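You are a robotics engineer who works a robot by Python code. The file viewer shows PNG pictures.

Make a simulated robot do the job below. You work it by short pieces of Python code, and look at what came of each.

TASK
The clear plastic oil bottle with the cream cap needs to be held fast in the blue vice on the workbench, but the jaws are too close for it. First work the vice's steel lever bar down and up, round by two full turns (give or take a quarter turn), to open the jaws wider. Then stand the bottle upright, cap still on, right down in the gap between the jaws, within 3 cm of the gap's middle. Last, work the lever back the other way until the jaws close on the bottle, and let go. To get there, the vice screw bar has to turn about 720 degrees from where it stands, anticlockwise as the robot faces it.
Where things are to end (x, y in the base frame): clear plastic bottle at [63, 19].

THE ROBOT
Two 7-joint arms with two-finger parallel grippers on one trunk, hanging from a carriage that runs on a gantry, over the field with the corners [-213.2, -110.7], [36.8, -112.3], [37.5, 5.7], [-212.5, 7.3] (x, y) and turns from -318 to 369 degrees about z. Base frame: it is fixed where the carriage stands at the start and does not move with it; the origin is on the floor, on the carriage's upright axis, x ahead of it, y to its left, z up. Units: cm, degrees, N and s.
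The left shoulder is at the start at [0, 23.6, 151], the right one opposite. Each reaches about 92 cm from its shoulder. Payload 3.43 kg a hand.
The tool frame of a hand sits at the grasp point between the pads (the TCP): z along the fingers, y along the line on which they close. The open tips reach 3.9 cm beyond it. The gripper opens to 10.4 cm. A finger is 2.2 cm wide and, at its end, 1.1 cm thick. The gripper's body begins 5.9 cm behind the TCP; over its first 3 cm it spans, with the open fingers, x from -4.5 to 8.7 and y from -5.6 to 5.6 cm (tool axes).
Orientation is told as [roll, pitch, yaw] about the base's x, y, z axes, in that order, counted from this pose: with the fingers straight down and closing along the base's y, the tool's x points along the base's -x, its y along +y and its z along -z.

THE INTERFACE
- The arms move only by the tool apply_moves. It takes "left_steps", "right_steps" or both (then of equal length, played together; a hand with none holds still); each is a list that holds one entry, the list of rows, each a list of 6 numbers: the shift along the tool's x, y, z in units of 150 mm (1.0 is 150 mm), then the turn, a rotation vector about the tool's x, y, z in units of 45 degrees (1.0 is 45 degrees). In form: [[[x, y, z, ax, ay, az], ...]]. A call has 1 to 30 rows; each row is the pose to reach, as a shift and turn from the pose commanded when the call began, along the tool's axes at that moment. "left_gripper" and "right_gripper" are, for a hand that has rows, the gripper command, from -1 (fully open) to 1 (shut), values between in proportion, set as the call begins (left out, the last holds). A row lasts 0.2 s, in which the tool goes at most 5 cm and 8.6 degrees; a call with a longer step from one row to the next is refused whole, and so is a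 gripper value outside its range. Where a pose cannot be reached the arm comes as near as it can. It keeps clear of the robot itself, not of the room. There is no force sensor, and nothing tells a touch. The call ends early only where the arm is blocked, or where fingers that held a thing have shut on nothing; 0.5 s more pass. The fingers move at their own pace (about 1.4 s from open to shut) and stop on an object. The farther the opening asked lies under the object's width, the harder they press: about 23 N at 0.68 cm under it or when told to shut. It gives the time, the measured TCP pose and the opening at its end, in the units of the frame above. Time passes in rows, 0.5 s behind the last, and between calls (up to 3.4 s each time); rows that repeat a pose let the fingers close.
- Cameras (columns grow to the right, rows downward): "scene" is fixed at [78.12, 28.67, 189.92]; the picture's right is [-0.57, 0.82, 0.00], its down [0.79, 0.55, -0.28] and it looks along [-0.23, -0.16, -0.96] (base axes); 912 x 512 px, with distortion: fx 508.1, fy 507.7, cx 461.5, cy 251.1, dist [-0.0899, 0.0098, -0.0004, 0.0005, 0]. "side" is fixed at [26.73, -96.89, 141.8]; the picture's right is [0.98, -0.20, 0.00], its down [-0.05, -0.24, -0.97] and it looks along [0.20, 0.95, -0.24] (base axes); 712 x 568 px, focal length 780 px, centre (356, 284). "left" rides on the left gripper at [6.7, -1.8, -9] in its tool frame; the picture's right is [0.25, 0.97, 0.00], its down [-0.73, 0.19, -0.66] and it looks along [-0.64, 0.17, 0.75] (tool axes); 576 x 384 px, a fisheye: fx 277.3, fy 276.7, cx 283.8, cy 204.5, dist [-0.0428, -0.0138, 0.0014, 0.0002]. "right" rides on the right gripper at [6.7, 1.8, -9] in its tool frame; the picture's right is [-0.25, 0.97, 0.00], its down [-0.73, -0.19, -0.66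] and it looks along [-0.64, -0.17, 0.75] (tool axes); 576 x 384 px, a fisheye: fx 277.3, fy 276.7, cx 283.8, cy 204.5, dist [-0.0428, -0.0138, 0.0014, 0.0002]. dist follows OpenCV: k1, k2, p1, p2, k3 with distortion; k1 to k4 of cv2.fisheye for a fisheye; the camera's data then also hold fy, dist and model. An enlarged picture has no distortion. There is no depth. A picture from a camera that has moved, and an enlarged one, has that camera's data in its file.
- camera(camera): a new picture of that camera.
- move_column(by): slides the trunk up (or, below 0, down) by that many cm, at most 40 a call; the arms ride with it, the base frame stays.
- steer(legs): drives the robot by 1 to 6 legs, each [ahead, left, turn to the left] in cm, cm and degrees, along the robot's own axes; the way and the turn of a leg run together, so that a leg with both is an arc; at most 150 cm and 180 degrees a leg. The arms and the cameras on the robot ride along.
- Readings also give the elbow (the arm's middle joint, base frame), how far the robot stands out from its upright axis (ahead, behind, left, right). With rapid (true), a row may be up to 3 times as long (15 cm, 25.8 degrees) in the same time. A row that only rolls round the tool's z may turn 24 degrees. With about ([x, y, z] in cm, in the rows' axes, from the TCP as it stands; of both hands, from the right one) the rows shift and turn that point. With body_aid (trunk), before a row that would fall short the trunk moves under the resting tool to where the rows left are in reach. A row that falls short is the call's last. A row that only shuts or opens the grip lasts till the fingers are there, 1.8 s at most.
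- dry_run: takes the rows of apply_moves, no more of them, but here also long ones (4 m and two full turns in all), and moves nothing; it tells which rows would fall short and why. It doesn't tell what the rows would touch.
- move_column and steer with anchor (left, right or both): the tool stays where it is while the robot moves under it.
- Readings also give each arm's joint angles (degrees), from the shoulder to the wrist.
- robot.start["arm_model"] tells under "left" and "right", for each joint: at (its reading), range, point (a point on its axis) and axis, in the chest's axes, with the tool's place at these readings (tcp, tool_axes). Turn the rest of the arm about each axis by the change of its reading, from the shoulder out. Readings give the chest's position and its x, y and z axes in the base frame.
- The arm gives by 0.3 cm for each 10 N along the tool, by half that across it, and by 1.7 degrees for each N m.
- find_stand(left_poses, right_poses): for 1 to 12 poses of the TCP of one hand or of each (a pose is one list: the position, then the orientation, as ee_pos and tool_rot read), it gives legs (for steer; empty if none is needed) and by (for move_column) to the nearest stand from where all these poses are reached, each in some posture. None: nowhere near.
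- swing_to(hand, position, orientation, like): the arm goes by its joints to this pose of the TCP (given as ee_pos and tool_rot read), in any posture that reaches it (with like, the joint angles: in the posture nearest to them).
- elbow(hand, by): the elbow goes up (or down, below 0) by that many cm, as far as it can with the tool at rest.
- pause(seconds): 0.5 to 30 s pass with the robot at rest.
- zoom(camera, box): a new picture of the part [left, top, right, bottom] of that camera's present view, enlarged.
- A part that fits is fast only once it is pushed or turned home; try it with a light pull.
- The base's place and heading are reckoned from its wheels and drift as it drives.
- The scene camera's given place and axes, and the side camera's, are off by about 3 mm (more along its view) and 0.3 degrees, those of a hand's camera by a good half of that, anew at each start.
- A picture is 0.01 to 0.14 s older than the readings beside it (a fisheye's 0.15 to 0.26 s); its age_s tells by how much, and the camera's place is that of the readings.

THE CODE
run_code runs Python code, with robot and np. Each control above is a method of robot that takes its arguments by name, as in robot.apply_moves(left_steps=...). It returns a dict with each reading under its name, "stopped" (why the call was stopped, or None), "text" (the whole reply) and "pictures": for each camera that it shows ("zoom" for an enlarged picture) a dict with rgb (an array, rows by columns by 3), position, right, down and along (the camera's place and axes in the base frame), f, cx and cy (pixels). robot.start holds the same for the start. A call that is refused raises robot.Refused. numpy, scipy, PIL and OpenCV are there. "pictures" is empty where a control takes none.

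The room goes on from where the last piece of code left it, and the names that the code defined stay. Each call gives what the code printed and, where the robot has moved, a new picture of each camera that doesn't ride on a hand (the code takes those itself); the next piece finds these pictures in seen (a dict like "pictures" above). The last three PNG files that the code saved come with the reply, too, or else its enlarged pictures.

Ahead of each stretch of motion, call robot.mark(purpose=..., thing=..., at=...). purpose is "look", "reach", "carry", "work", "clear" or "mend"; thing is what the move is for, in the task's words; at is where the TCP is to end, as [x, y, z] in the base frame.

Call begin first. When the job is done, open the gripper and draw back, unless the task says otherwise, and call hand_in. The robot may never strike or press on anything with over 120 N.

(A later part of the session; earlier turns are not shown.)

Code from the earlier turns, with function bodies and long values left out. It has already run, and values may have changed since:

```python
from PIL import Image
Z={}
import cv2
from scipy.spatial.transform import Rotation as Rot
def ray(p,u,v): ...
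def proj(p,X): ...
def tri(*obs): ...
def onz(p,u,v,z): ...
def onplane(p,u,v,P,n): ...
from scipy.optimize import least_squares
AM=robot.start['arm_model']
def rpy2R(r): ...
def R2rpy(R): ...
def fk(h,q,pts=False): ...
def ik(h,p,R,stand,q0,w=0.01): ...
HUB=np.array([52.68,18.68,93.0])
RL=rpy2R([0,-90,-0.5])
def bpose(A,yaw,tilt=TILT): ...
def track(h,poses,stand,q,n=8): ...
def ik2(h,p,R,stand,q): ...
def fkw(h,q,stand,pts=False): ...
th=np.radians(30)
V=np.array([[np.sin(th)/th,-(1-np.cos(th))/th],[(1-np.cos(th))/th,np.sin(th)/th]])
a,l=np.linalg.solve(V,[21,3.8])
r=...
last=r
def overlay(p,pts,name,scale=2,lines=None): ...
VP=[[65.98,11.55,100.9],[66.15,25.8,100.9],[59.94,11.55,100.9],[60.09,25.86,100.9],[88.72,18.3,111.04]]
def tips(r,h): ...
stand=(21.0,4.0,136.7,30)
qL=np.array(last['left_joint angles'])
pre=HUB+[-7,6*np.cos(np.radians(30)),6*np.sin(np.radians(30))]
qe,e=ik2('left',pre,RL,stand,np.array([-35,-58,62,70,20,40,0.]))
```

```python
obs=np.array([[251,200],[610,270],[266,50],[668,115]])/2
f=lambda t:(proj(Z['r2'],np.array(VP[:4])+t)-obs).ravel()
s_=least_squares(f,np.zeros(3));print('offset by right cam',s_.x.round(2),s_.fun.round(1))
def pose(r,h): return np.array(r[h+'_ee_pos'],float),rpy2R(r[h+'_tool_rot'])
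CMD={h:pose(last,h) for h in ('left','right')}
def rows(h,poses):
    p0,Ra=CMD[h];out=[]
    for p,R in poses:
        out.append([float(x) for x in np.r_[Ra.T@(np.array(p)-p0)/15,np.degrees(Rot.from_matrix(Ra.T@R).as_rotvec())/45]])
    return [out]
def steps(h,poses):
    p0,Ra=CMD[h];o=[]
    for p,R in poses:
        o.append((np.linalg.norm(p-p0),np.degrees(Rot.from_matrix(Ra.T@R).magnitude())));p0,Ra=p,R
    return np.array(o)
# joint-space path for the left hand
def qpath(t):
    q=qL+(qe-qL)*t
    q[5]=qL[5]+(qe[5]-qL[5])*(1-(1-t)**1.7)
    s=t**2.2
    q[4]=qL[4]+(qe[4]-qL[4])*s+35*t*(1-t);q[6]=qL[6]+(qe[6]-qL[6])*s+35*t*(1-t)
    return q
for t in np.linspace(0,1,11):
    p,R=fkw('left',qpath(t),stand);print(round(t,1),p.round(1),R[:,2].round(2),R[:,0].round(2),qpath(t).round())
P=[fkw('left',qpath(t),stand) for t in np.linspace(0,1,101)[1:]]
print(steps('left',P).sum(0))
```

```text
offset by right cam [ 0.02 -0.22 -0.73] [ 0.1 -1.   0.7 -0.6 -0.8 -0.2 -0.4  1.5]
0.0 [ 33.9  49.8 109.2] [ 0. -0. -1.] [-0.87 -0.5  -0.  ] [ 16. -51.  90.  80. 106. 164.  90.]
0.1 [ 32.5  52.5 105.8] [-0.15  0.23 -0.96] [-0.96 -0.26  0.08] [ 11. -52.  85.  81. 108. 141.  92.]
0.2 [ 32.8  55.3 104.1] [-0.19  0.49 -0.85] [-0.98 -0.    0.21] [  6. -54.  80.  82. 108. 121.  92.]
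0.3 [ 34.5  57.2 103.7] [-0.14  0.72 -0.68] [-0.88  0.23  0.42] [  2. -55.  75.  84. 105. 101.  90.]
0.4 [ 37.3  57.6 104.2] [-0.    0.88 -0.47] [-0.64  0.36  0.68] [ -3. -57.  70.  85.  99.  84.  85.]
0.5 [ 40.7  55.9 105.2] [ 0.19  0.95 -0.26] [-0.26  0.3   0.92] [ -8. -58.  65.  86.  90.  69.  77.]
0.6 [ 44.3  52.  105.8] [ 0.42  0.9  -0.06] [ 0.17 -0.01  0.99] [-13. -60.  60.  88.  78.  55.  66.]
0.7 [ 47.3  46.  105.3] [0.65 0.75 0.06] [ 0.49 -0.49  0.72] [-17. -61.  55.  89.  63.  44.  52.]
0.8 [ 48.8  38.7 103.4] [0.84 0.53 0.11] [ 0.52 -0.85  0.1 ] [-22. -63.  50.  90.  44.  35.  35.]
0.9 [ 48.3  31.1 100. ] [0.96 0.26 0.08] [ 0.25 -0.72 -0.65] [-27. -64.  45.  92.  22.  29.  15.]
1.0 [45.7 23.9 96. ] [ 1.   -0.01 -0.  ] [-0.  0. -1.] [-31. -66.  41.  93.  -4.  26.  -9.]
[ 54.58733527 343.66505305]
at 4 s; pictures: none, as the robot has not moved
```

```python
OFF=np.array([-0.3,-0.3,-0.32])
HUBr=np.array([52.72,18.77,93.05])+OFF
AX=np.array([np.cos(np.radians(-.5)),np.sin(np.radians(-.5)),0]);LAT=np.array([-AX[1],AX[0],0]);UP=np.array([0,0,1.])
RAD=5.8
def peg(th,depth=1.3,shift=0.,rad=None):
    t=np.radians(th);rad=RAD if rad is None else rad
    return HUBr+AX*(depth-3.9-shift)+rad*(np.cos(t)*LAT-np.sin(t)*UP)
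RP=RL@Rot.from_euler('z',-135,degrees=True).as_matrix();print(RP.round(2))
q=qe+[0,0,0,0,0,0,135];Q=[]
for th in range(-30,720,30):
    q,e=ik2('left',peg(th,shift=th/720),RP,stand,q);Q.append(np.r_[q,e])
Q=np.array(Q);print(Q.min(0).round(),Q.max(0).round(2))
pre=peg(-42,-2.0)
qf,e=ik2('left',pre,RP,stand,qe+[0,0,0,0,0,0,135]);print(qf.round(),e)
N=10
lo,hi=np.array(AM['left']['range']).T;lo=lo.copy();hi=hi.copy();lo[5]=24;hi[4]=150;hi[6]=160
def res(x):
    Qs=np.vstack([qL,x.reshape(N-1,7),qf]);P=[fk('left',q) for q in Qs];o=[]
    for i in range(N):
        o+=[(P[i+1][0]-P[i][0])/2.5,np.degrees(Rot.from_matrix(P[i][1].T@P[i+1][1]).as_rotvec())/8.6,(Qs[i+1]-Qs[i])/np.array([8,8,8,8,20,20,20])]
    return np.concatenate(o)
x0=np.clip(np.linspace(qL,qf,N+1)[1:-1],lo+.1,hi-.1).ravel()
so=least_squares(res,x0,bounds=(np.tile(lo,N-1),np.tile(hi,N-1)),max_nfev=25)
Qs=np.vstack([qL,so.x.reshape(N-1,7),qf])
for q in Qs:
    p,R=fkw('left',q,stand);print(p.round(1),R[:,2].round(2),R[:,0].round(2),q.round())
print(steps('left',[fkw('left',q,stand) for q in Qs[1:]]).sum(0))
```

```text
[[-0.01 -0.01  1.  ]
 [-0.71 -0.71 -0.01]
 [ 0.71 -0.71 -0.  ]]
[-62. -63.  31.  69.  -8.  21.  69.   0.] [-29.84 -45.13  50.62  97.1   50.55  44.55 130.03   0.  ]
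[-35. -66.  42.  92.   6.  25. 117.] 0.001521887414145573
[ 33.9  49.8 109.2] [ 0. -0. -1.] [-0.87 -0.5  -0.  ] [ 16. -51.  90.  80. 106. 164.  90.]
[ 35.4  48.7 107.8] [-0.14  0.25 -0.96] [-0.96 -0.26  0.08] [  3. -52.  86.  82.  99. 150.  92.]
[ 36.9  47.5 106.5] [-0.2   0.52 -0.83] [-0.98 -0.04  0.21] [ -9. -54.  81.  84.  93. 137.  94.]
[ 38.5  46.1 105.3] [-0.15  0.75 -0.64] [-0.91  0.15  0.39] [-20. -56.  75.  85.  85. 124.  96.]
[ 39.9  44.3 104.2] [ 0.    0.92 -0.4 ] [-0.77  0.26  0.58] [-29. -59.  69.  85.  77. 112.  99.]
[ 41.3  42.2 103.1] [ 0.23  0.96 -0.16] [-0.58  0.27  0.77] [-36. -61.  63.  84.  69.  99. 101.]
[ 42.6  39.3 102. ] [0.48 0.88 0.03] [-0.38  0.17  0.91] [-39. -63.  57.  84.  59.  85. 104.]
[ 43.7  35.8 100.9] [0.71 0.69 0.15] [-0.2  -0.01  0.98] [-40. -65.  51.  85.  48.  71. 106.]
[44.7 31.6 99.6] [0.87 0.45 0.18] [-0.08 -0.24  0.97] [-38. -66.  47.  86.  35.  56. 108.]
[45.7 27.2 98.1] [0.97 0.21 0.13] [-0.01 -0.49  0.87] [-36. -66.  44.  89.  22.  41. 111.]
[46.6 22.8 96.6] [ 1.   -0.01  0.  ] [-0.01 -0.71  0.71] [-35. -66.  42.  92.   6.  25. 117.]
[ 33.53996725 231.7538901 ]
at 4 s; pictures: none, as the robot has not moved
```

```python
from scipy.interpolate import CubicSpline
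def resample(h,fn,n=None,vp=4.0,vr=8.0,M=400,ease=False):
    ts=np.linspace(0,1,M+1);P=[fn(t) for t in ts]
    c=[0]
    for (a,A),(b,B) in zip(P[:-1],P[1:]):
        c.append(c[-1]+max(np.linalg.norm(b-a)/vp,np.degrees(Rot.from_matrix(A.T@B).magnitude())/vr)+1e-9)
    c=np.array(c);n=n or int(np.ceil(c[-1]))
    u=np.linspace(0,1,n+1)[1:]
    if ease: u=0.5*u+0.5*(3*u**2-2*u**3)
    return [fn(t) for t in np.interp(u*c[-1],c,ts)]
cs=CubicSpline(np.linspace(0,1,N+1),Qs)
PL=resample('left',lambda t:fkw('left',cs(t),stand),n=29);PL[-1]=(pre,RP)
print(steps('left',PL).max(0))
print(robot.dry_run(left_steps=rows('left',PL))['text'])
print(robot.dry_run(left_steps=rows('left',PL[::2]+[(peg(t),RP) for t in range(-30,361,30)]))['text'])
```

```text
[1.79145813 7.99196328]
left hand would fall short: row 23, 24, 25, 26, 27, 28, 29 (row 23: joint 5 at its end (1 is at the shoulder); short by 0.6 cm and 134.0 degrees; another posture of the arm reaches the last pose; with body_aid the robot looks for a place from which the rows are in reach)
left hand would fall short: row 12, 13, 14, 15, 16, 17, 18, 19, 20, 21, 22, 23, 24, 25, 26, 27, 28, 29 (row 12: joint 5 at its end (1 is at the shoulder); short by 1.2 cm and 134.0 degrees; another posture of the arm reaches the last pose; with body_aid the robot looks for a place from which the rows are in reach)
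at 4 s; pictures: scene, side
```

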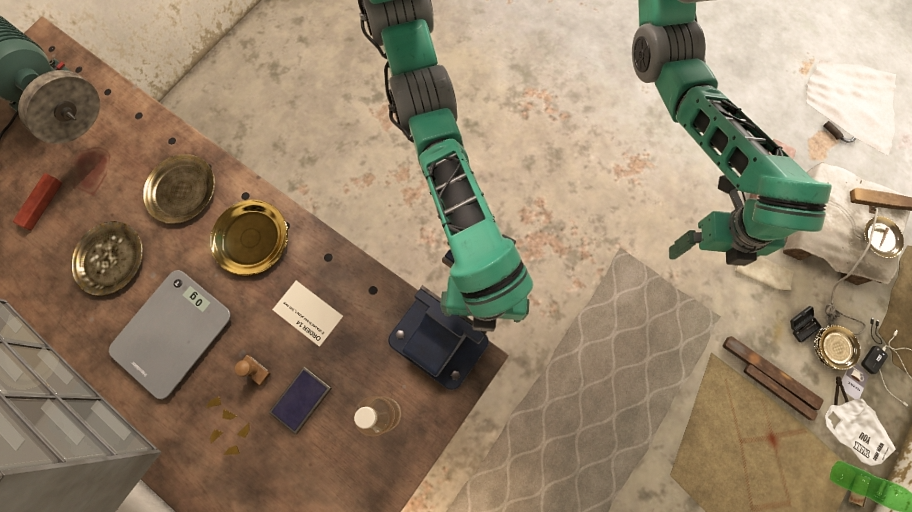

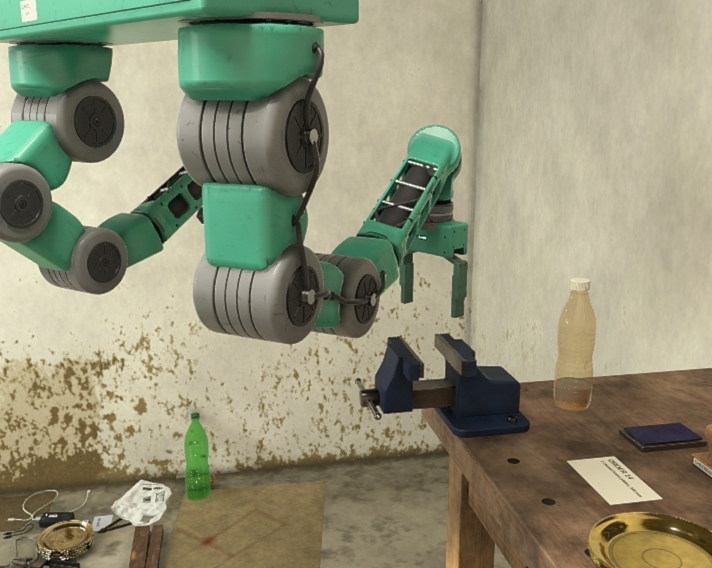

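```python
print((np.array(rows('left',PL)[0])[20:25,3:]*45).round())
def rows(h,poses):
    p0,Ra=CMD[h];out=[];prev=np.zeros(3)
    for p,R in poses:
        v=Rot.from_matrix(Ra.T@R).as_rotvec();n=np.linalg.norm(v)
        if n>1e-6:
            v2=v*(1-2*np.pi/n)
            if np.linalg.norm(v2-prev)<np.linalg.norm(v-prev): v=v2
        prev=v
        out.append([float(x) for x in np.r_[Ra.T@(np.array(p)-p0)/15,np.degrees(v)/45]])
    return [out]
print(robot.dry_run(left_steps=rows('left',PL))['text'])
print(robot.dry_run(left_steps=rows('left',PL[::2]+[(peg(t),RP) for t in range(-30,361,30)]))['text'])
```

```text
[[-128.    7.  108.]
 [-135.    8.  113.]
 [ 135.   -9. -113.]
 [ 130.   -9. -107.]
 [ 124.  -10. -102.]]
every row is in reach
every row is in reach
at 4 s; pictures: scene, side
```

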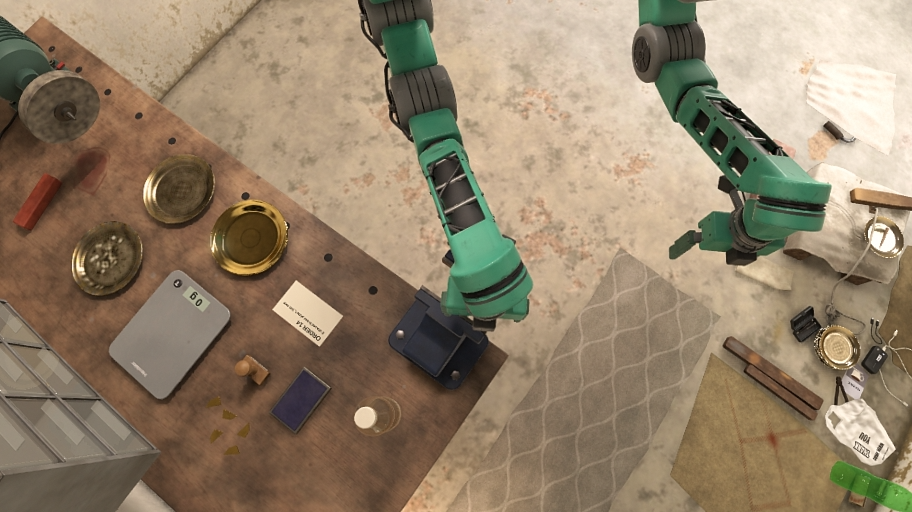

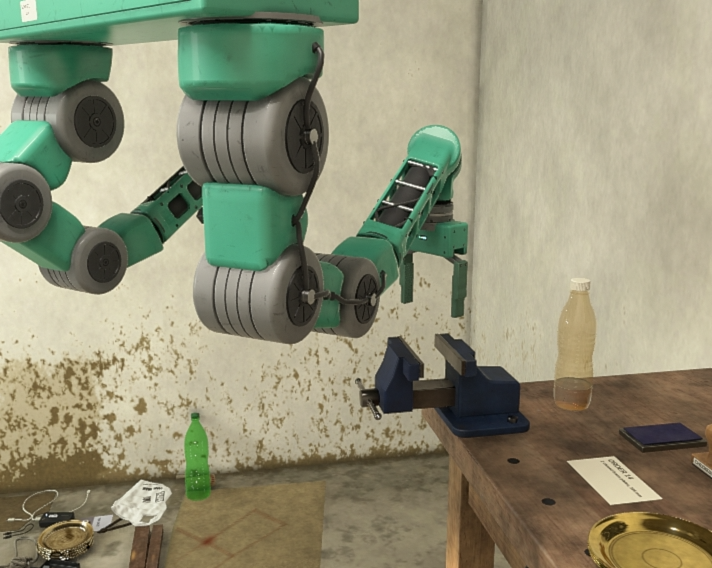

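```python
def go(left=None,right=None,lg=None,rg=None,quiet=False,**kw):
    global last
    a=dict(kw)
    if left is not None: a['left_steps']=rows('left',left)
    if right is not None: a['right_steps']=rows('right',right)
    if lg is not None: a['left_gripper']=lg
    if rg is not None: a['right_gripper']=rg
    last=r=robot.apply_moves(**a)
    for h,P in (('left',left),('right',right)):
        if P is None: continue
        p,R=pose(r,h)
        print(h,'err',(p-P[-1][0]).round(2),np.degrees(Rot.from_matrix(R@P[-1][1].T).as_rotvec()).round(1),'gap',r[h+'_finger_gap'],'q',r[h+'_joint angles'])
        CMD[h]=(np.array(P[-1][0],float),P[-1][1]) if not r['stopped'] else (p,R)
    if r['stopped'] or not quiet: print(r['text'])
    return r
robot.mark(purpose='reach',thing="vice's steel lever bar",at=[float(x) for x in pre])
r=go(left=PL,lg=1)
print(r['pictures'].keys())
def look_lever():
    a=robot.zoom(camera='side',box=[320,330,470,450])['pictures']['zoom']
    b=robot.camera(camera='left')['pictures']['left']
    return a,b
a,b=look_lever()
overlay(a,np.array(tips(last,'left'))-OFF,'a.png',1.5)
overlay(b,[HUBr+7.55*LAT,HUBr-7.55*LAT,HUBr-1.15*AX],'b.png')
```

```text
left err [ 0.05 -0.15  0.03] [ 0.1 -0.1  0.1] gap 0.0 q [-35.1, -67.4, 45.0, 90.8, 6.4, 25.7, 116.5]
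time: 10.6
left_ee_pos: [46.61, 22.68, 96.64]
left_tool_rot: [-90.2, 44.9, 89.5]
left_finger_gap: 0.0
left_joint angles: [-35.1, -67.4, 45.0, 90.8, 6.4, 25.7, 116.5]
left_elbow: [-8.31, 25.92, 113.92]
right_ee_pos: [64.51, 23.55, 109.49]
right_tool_rot: [0.0, 0.0, 30.0]
right_finger_gap: 10.42
right_joint angles: [-21.7, -0.2, 62.9, 55.6, 105.0, 164.8, 126.7]
right_elbow: [42.69, -3.93, 116.14]
left joints allow a turn about the tool's z of: [290.0, -50.0]
trunk travel left (down, up): [-38.2, 25.8]
robot x, y, heading: [20.96, 4.07, 30.0]
stands out: [53.7, 22.4, 41.3, 32.8]
chest position: [21.22, 3.92, 136.57]
chest axes: [[0.8664, 0.4993, 0.0], [-0.4993, 0.8664, 0.0], [0.0, 0.0, 1.0]]
dict_keys([])
at 11 s; pictures: scene, side, a.png, b.png
```

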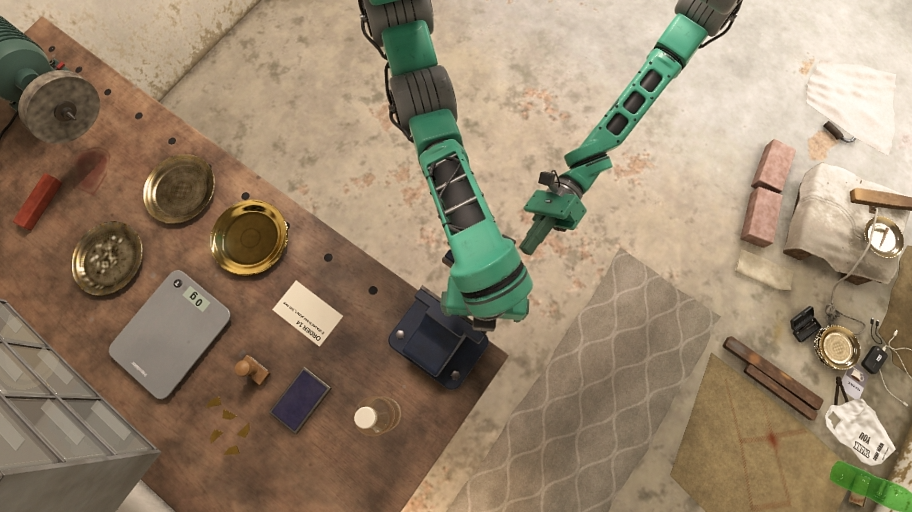

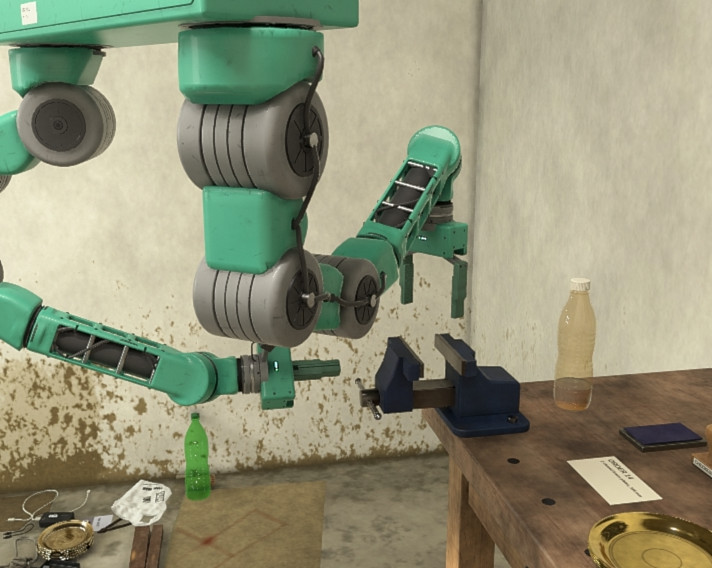

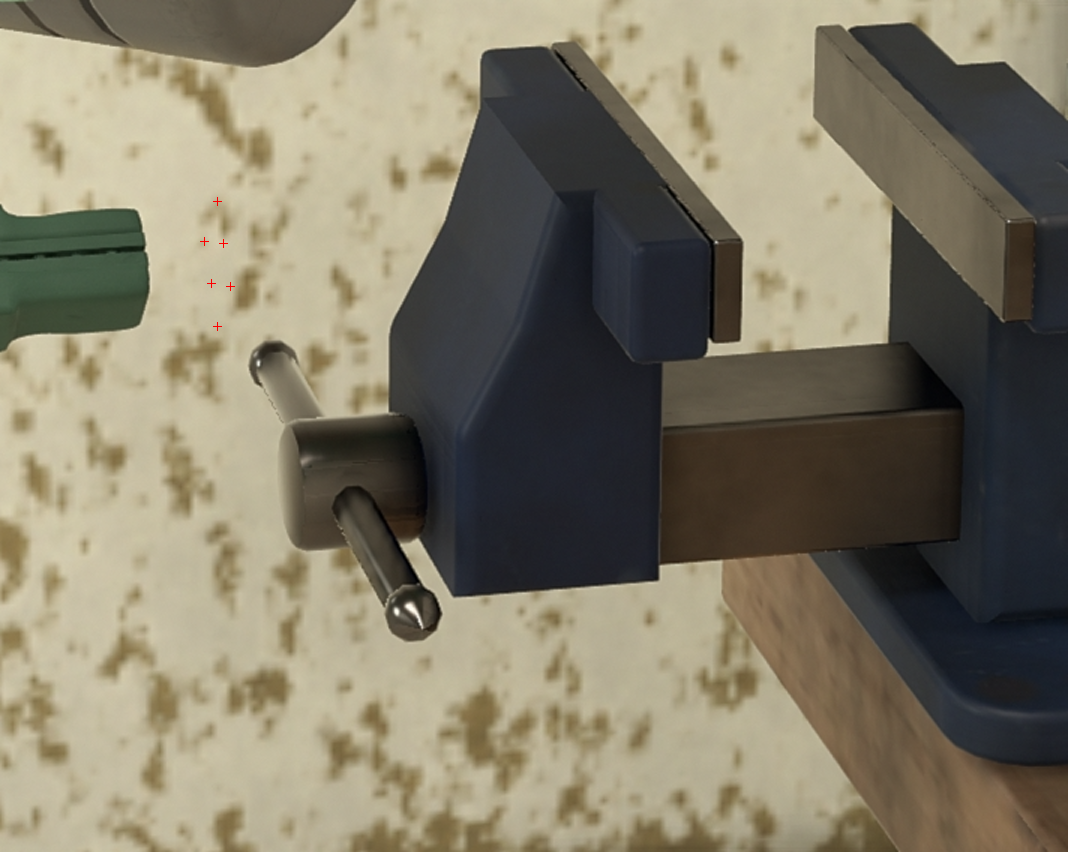

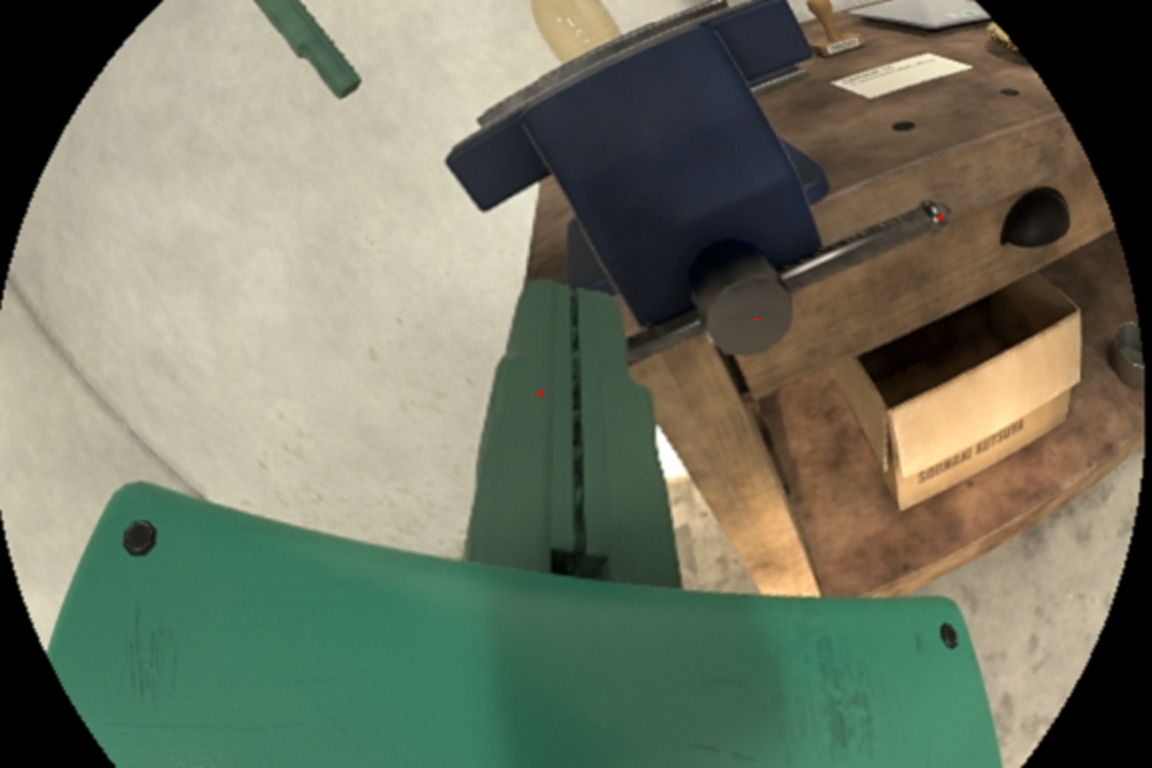

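```python
p,R=pose(last,'left')
for uv in [(533,279),(573,285),(615,293)]:
    X=onplane(b,uv[0]/2,uv[1]/2,p+R[:,0]*1.1,R[:,0]);print((R.T@(X-p)).round(2))
print('hub front seen',(748,317),'pred',proj(b,HUBr-1.15*AX)*2,'ball seen',(932,215),proj(b,HUBr-7.55*LAT)*2)
print(onplane(b,748/2,317/2,HUBr-1.15*AX,AX).round(2),onplane(b,932/2,215/2,HUBr,AX).round(2))
TIP0=1.97
def tips(r,h):
    p=np.array(r[h+'_ee_pos']);R=rpy2R(r[h+'_tool_rot']);g=r[h+'_finger_gap']/2
    return [p+R@[x,s*y,TIP0+(3.9-TIP0)*g/5.21] for s in (1,-1) for x in (-1.1,1.1) for y in (g,g+1.1)]
c=robot.zoom(camera='scene',box=[470,200,620,285])['pictures']['zoom'];overlay(c,np.array(tips(last,'left'))-OFF,'a.png',1.3)
```

```text
[ 1.1  -1.06  1.92]
[ 1.1  -0.17  2.06]
[1.1  0.81 2.15]
hub front seen (748, 317) pred [[756.99103235 319.27442244]] ball seen (932, 215) [[939.70364525 216.74941785]]
[51.27 18.71 92.93] [52.36 11.23 92.91]
at 11 s; pictures: a.png
```

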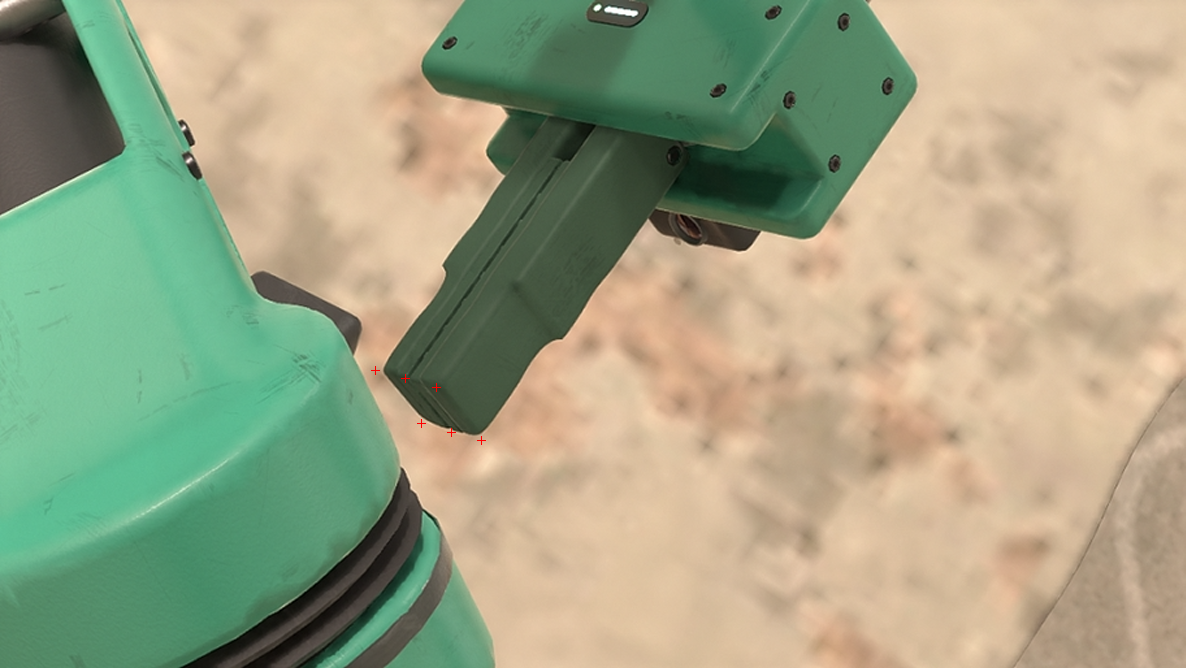

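```python
HUBr=HUBr+[0,0.1,0.05]
def peg(th,depth=1.3,shift=0.,rad=None):
    t=np.radians(th);rad=RAD if rad is None else rad
    return HUBr+AX*(depth-TIP0-shift)+rad*(np.cos(t)*LAT-np.sin(t)*UP)
PITCH=0.5
sh=lambda th:PITCH*max(0,th+19)/360
P=[(peg(-42,-2.4),RP),(peg(-41,-0.6),RP),(peg(-37,0.8),RP),(peg(-30,1.3),RP),(peg(-22),RP),(peg(-14),RP),(peg(-3,shift=sh(-3)),RP)]
P+=[(peg(t,shift=sh(t)),RP) for t in np.arange(11,162,15)]
t_=robot.dry_run(left_steps=rows('left',P))['text'];print(t_)
if 'every row' in t_:
    robot.mark(purpose='work',thing="vice's steel lever bar",at=[float(x) for x in P[-1][0]])
    r=go(left=P,quiet=True)
    a,b=look_lever();Z['d5']=a;Z['r3']=robot.camera(camera='right')['pictures']['right']
    overlay(a,np.array(tips(last,'left'))-OFF,'a.png',1.5)
    Image.fromarray(np.hstack([b['rgb'],Z['r3']['rgb']])).save('b.png')
```

```text
every row is in reach
left err [0.17 0.06 0.02] [-0.1  0.  -0. ] gap 0.0 q [-57.9, -48.7, 44.8, 70.8, 42.4, 41.2, 77.1]
at 15 s; pictures: scene, side, a.png, b.png
```

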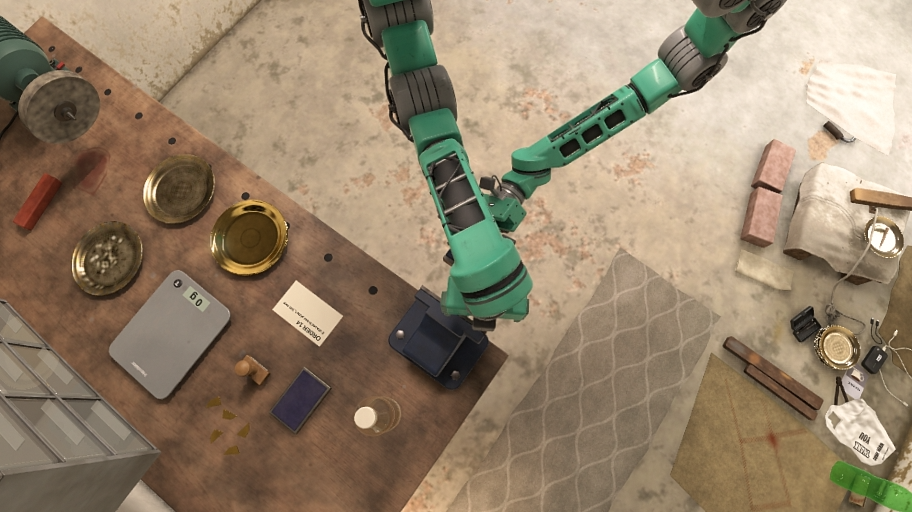

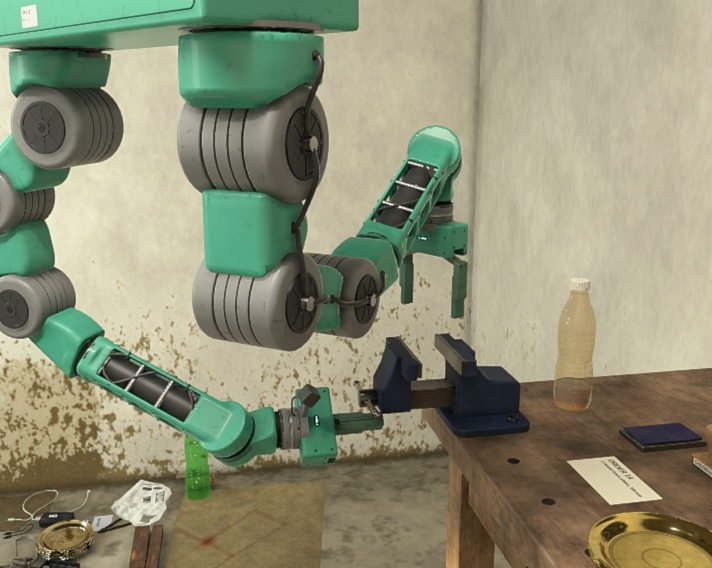

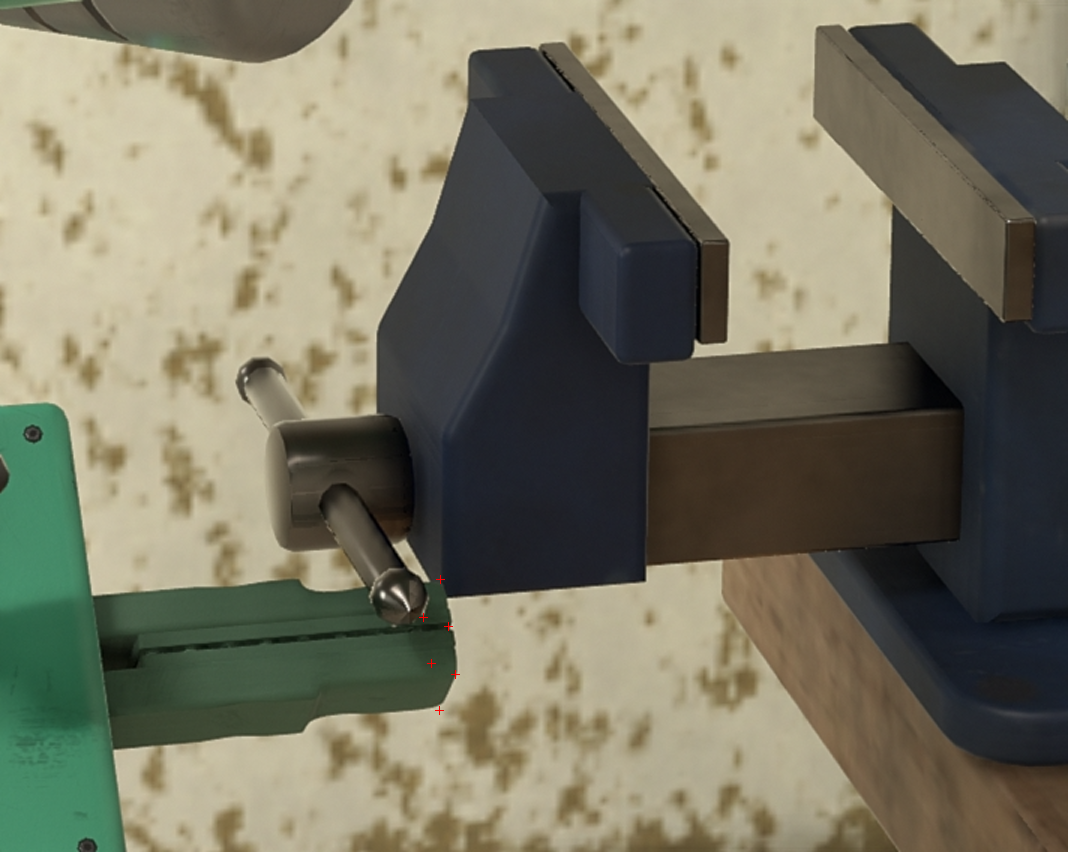

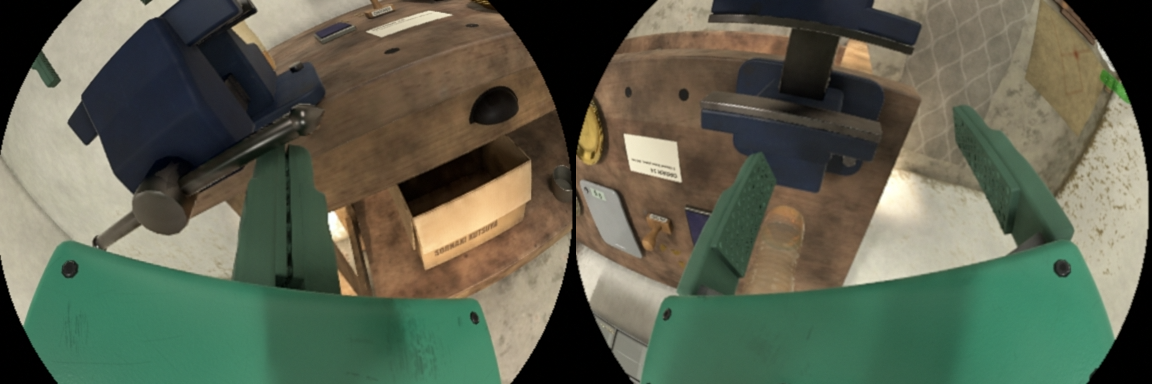

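```python
PITCH=0.6
sh=lambda th:PITCH*max(0,th+22)/360
inc=np.array([10]+[19]*26+[16,11,6.]);inc*=537/inc.sum()
P=[(peg(t,shift=sh(t)),RP) for t in 161+np.cumsum(inc)]
t_=robot.dry_run(left_steps=rows('left',P))['text'];print(t_)
if 'every row' in t_:
    robot.mark(purpose='work',thing="vice's steel lever bar",at=[float(x) for x in P[-1][0]])
    r=go(left=P)
    a,b=look_lever();Z['d6']=a;Z['r4']=robot.camera(camera='right')['pictures']['right']
    overlay(a,np.array(tips(last,'left'))-OFF,'a.png',1.5)
    Image.fromarray(np.hstack([b['rgb'],Z['r4']['rgb']])).save('b.png')
```

```text
every row is in reach
left err [0.09 0.05 0.2 ] [-0.  -0.3  0.2] gap 0.0 q [-30.5, -44.7, 17.3, 102.4, -3.8, 17.6, 130.0]
time: 21.0
left_ee_pos: [50.69, 24.01, 95.15]
left_tool_rot: [-90.4, 45.0, 89.4]
left_finger_gap: 0.0
left_joint angles: [-30.5, -44.7, 17.3, 102.4, -3.8, 17.6, 130.0]
left_elbow: [-5.95, 24.35, 108.59]
right_ee_pos: [64.52, 23.55, 109.48]
right_tool_rot: [0.0, 0.1, 30.0]
right_finger_gap: 10.42
right_joint angles: [-21.7, -0.8, 65.6, 53.4, 105.2, 164.5, 126.9]
right_elbow: [42.96, -3.89, 116.28]
left joints allow a turn about the tool's z of: [300.0, -40.0]
trunk travel left (down, up): [-37.5, 26.5]
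robot x, y, heading: [20.96, 4.07, 30.0]
stands out: [53.7, 21.0, 38.6, 32.8]
chest position: [20.99, 3.86, 135.87]
chest axes: [[0.8664, 0.4994, 0.0], [-0.4994, 0.8664, -0.0001], [-0.0001, 0.0, 1.0]]
at 21 s; pictures: scene, side, a.png, b.png
```

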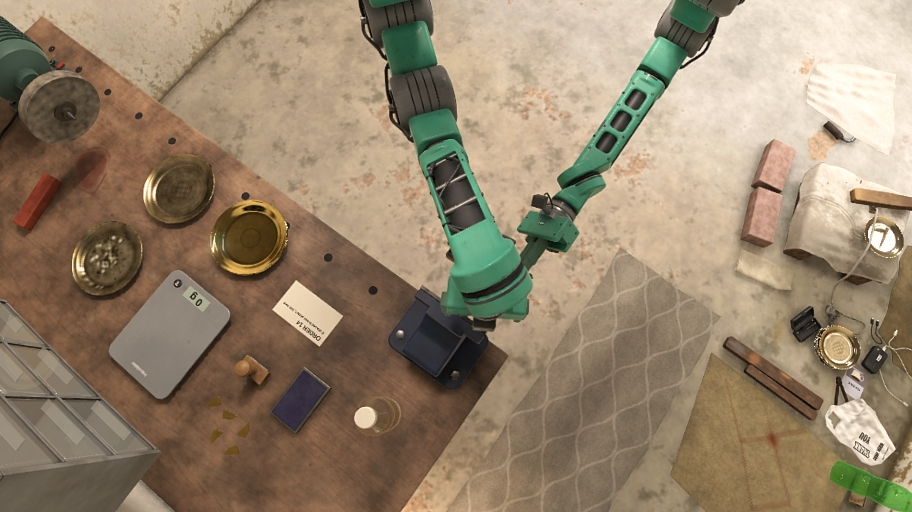

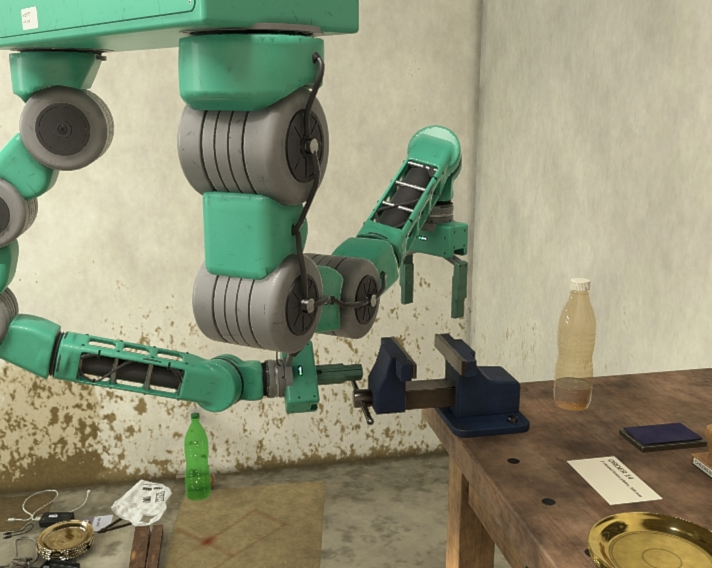

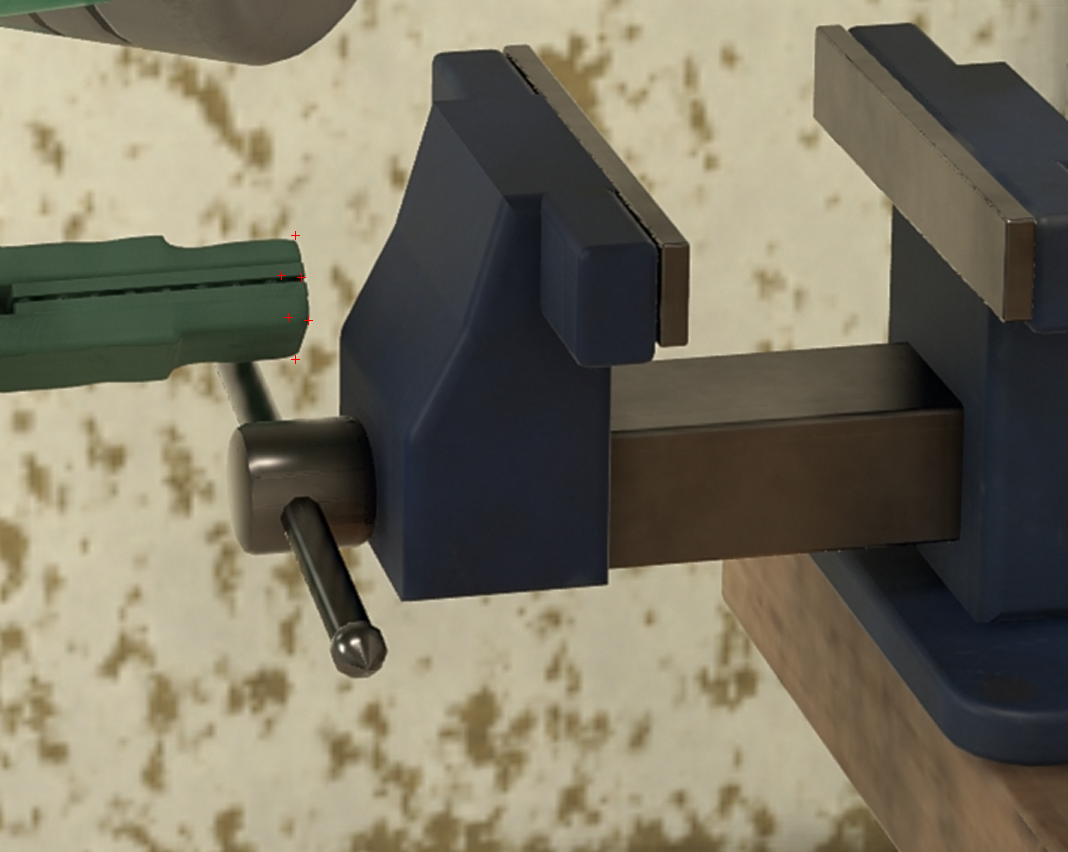

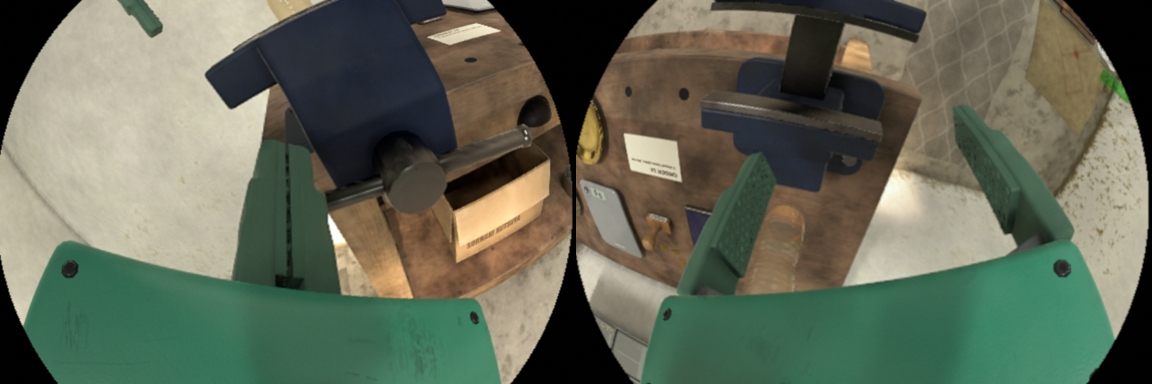

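```python
AOFF=1.4;TILT=43
def bpose(A,yaw,tilt=None):
    R=rpy2R([0,(tilt or TILT)-90,yaw]);return np.array(A,float)-AOFF*R[:,2],R
BOT=np.array([88.75,18.29,101.6])+OFF
GY=28.5
pg,Rg=bpose(BOT,GY)
def bez(C,t):
    C=[np.array(c,float) for c in C]
    while len(C)>1: C=[a*(1-t)+b*t for a,b in zip(C[:-1],C[1:])]
    return C[0]
def slerp(A,B,t): return A@Rot.from_rotvec(Rot.from_matrix(A.T@B).as_rotvec()*t).as_matrix()
sm=lambda t:(lambda u:3*u*u-2*u**3)(min(1,max(0,t)))
p0,Ra=CMD['right']
ppre=pg-6*Rg[:,2]
C=[p0,p0+[5,-5,1],pg-13*Rg[:,2],ppre]
PR=resample('right',lambda t:(bez(C,t),slerp(Ra,Rg,min(1,t/0.9))),n=11,ease=True)
print(steps('right',PR).max(0))
GAP=np.array([62.44,18.7,107.6])+OFF
rest=[(pg,Rg),bpose(BOT+[-1,0,8],GY),bpose(BOT+[-10,0,14.5],33),bpose(GAP+[0,0,9],44),bpose(GAP+[0,0,4],44),bpose(GAP,44)]
pp,Rp=rest[-1];rest.append((pp-9*Rp[:,2],Rp))
t_=robot.dry_run(right_steps=rows('right',PR+rest))['text'];print(t_)
if 'every row' in t_:
    PLf=[(peg(698-8*sm((i+1)/4),shift=1.19),RP) for i in range(len(PR))]
    robot.mark(purpose='reach',thing="clear plastic oil bottle",at=[float(x) for x in pg])
    r=go(left=PLf,right=PR)
    Z['r5']=robot.camera(camera='right')['pictures']['right']
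    def ring(c,rad,n=12): return [np.array(c)+rad*np.array([np.cos(t),np.sin(t),0]) for t in np.linspace(0,2*np.pi,n,endpoint=False)]
    overlay(Z['r5'],ring(BOT,3.14,24)+ring(BOT-[0,0,9],3.16,24),'a.png')
    Z['s5']=robot.zoom(camera='scene',box=[300,340,450,460])['pictures']['zoom'];overlay(Z['s5'],np.array(tips(last,'right'))-OFF,'b.png',1.3)
    Z['d7']=robot.zoom(camera='side',box=[480,250,640,378])['pictures']['zoom'];overlay(Z['d7'],np.array(tips(last,'right'))-OFF,'c.png',1.5)
```

```text
[2.69735536 5.79667377]
every row is in reach
left err [0.07 0.   0.24] [-0.  -0.1  0.1] gap 0.0 q [-31.8, -45.5, 18.1, 103.5, 1.9, 16.4, 125.1]
right err [-0.   -0.22 -0.08] [-0.   0.  -0.1] gap 10.42 q [-3.4, -6.6, 34.4, 88.9, 152.2, 82.9, 161.0]
time: 23.6
left_ee_pos: [50.67, 23.61, 95.92]
left_tool_rot: [-90.2, 45.0, 89.5]
left_finger_gap: 0.0
left_joint angles: [-31.8, -45.5, 18.1, 103.5, 1.9, 16.4, 125.1]
left_elbow: [-6.56, 24.64, 108.49]
right_ee_pos: [83.69, 15.19, 106.25]
right_tool_rot: [0.0, -47.0, 28.4]
right_finger_gap: 10.42
right_joint angles: [-3.4, -6.6, 34.4, 88.9, 152.2, 82.9, 161.0]
right_elbow: [40.32, -11.56, 107.22]
left joints allow a turn about the tool's z of: [300.0, -40.0]
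right joints allow a turn about the tool's z of: [10.0, -330.0]
trunk travel left (down, up): [-37.3, 26.7]
robot x, y, heading: [20.96, 4.07, 30.0]
stands out: [63.7, 20.9, 39.0, 31.1]
chest position: [20.97, 3.85, 135.84]
chest axes: [[0.8664, 0.4993, -0.0001], [-0.4993, 0.8664, 0.0], [0.0001, 0.0001, 1.0]]
at 24 s; pictures: scene, side, a.png, b.png, c.png
```

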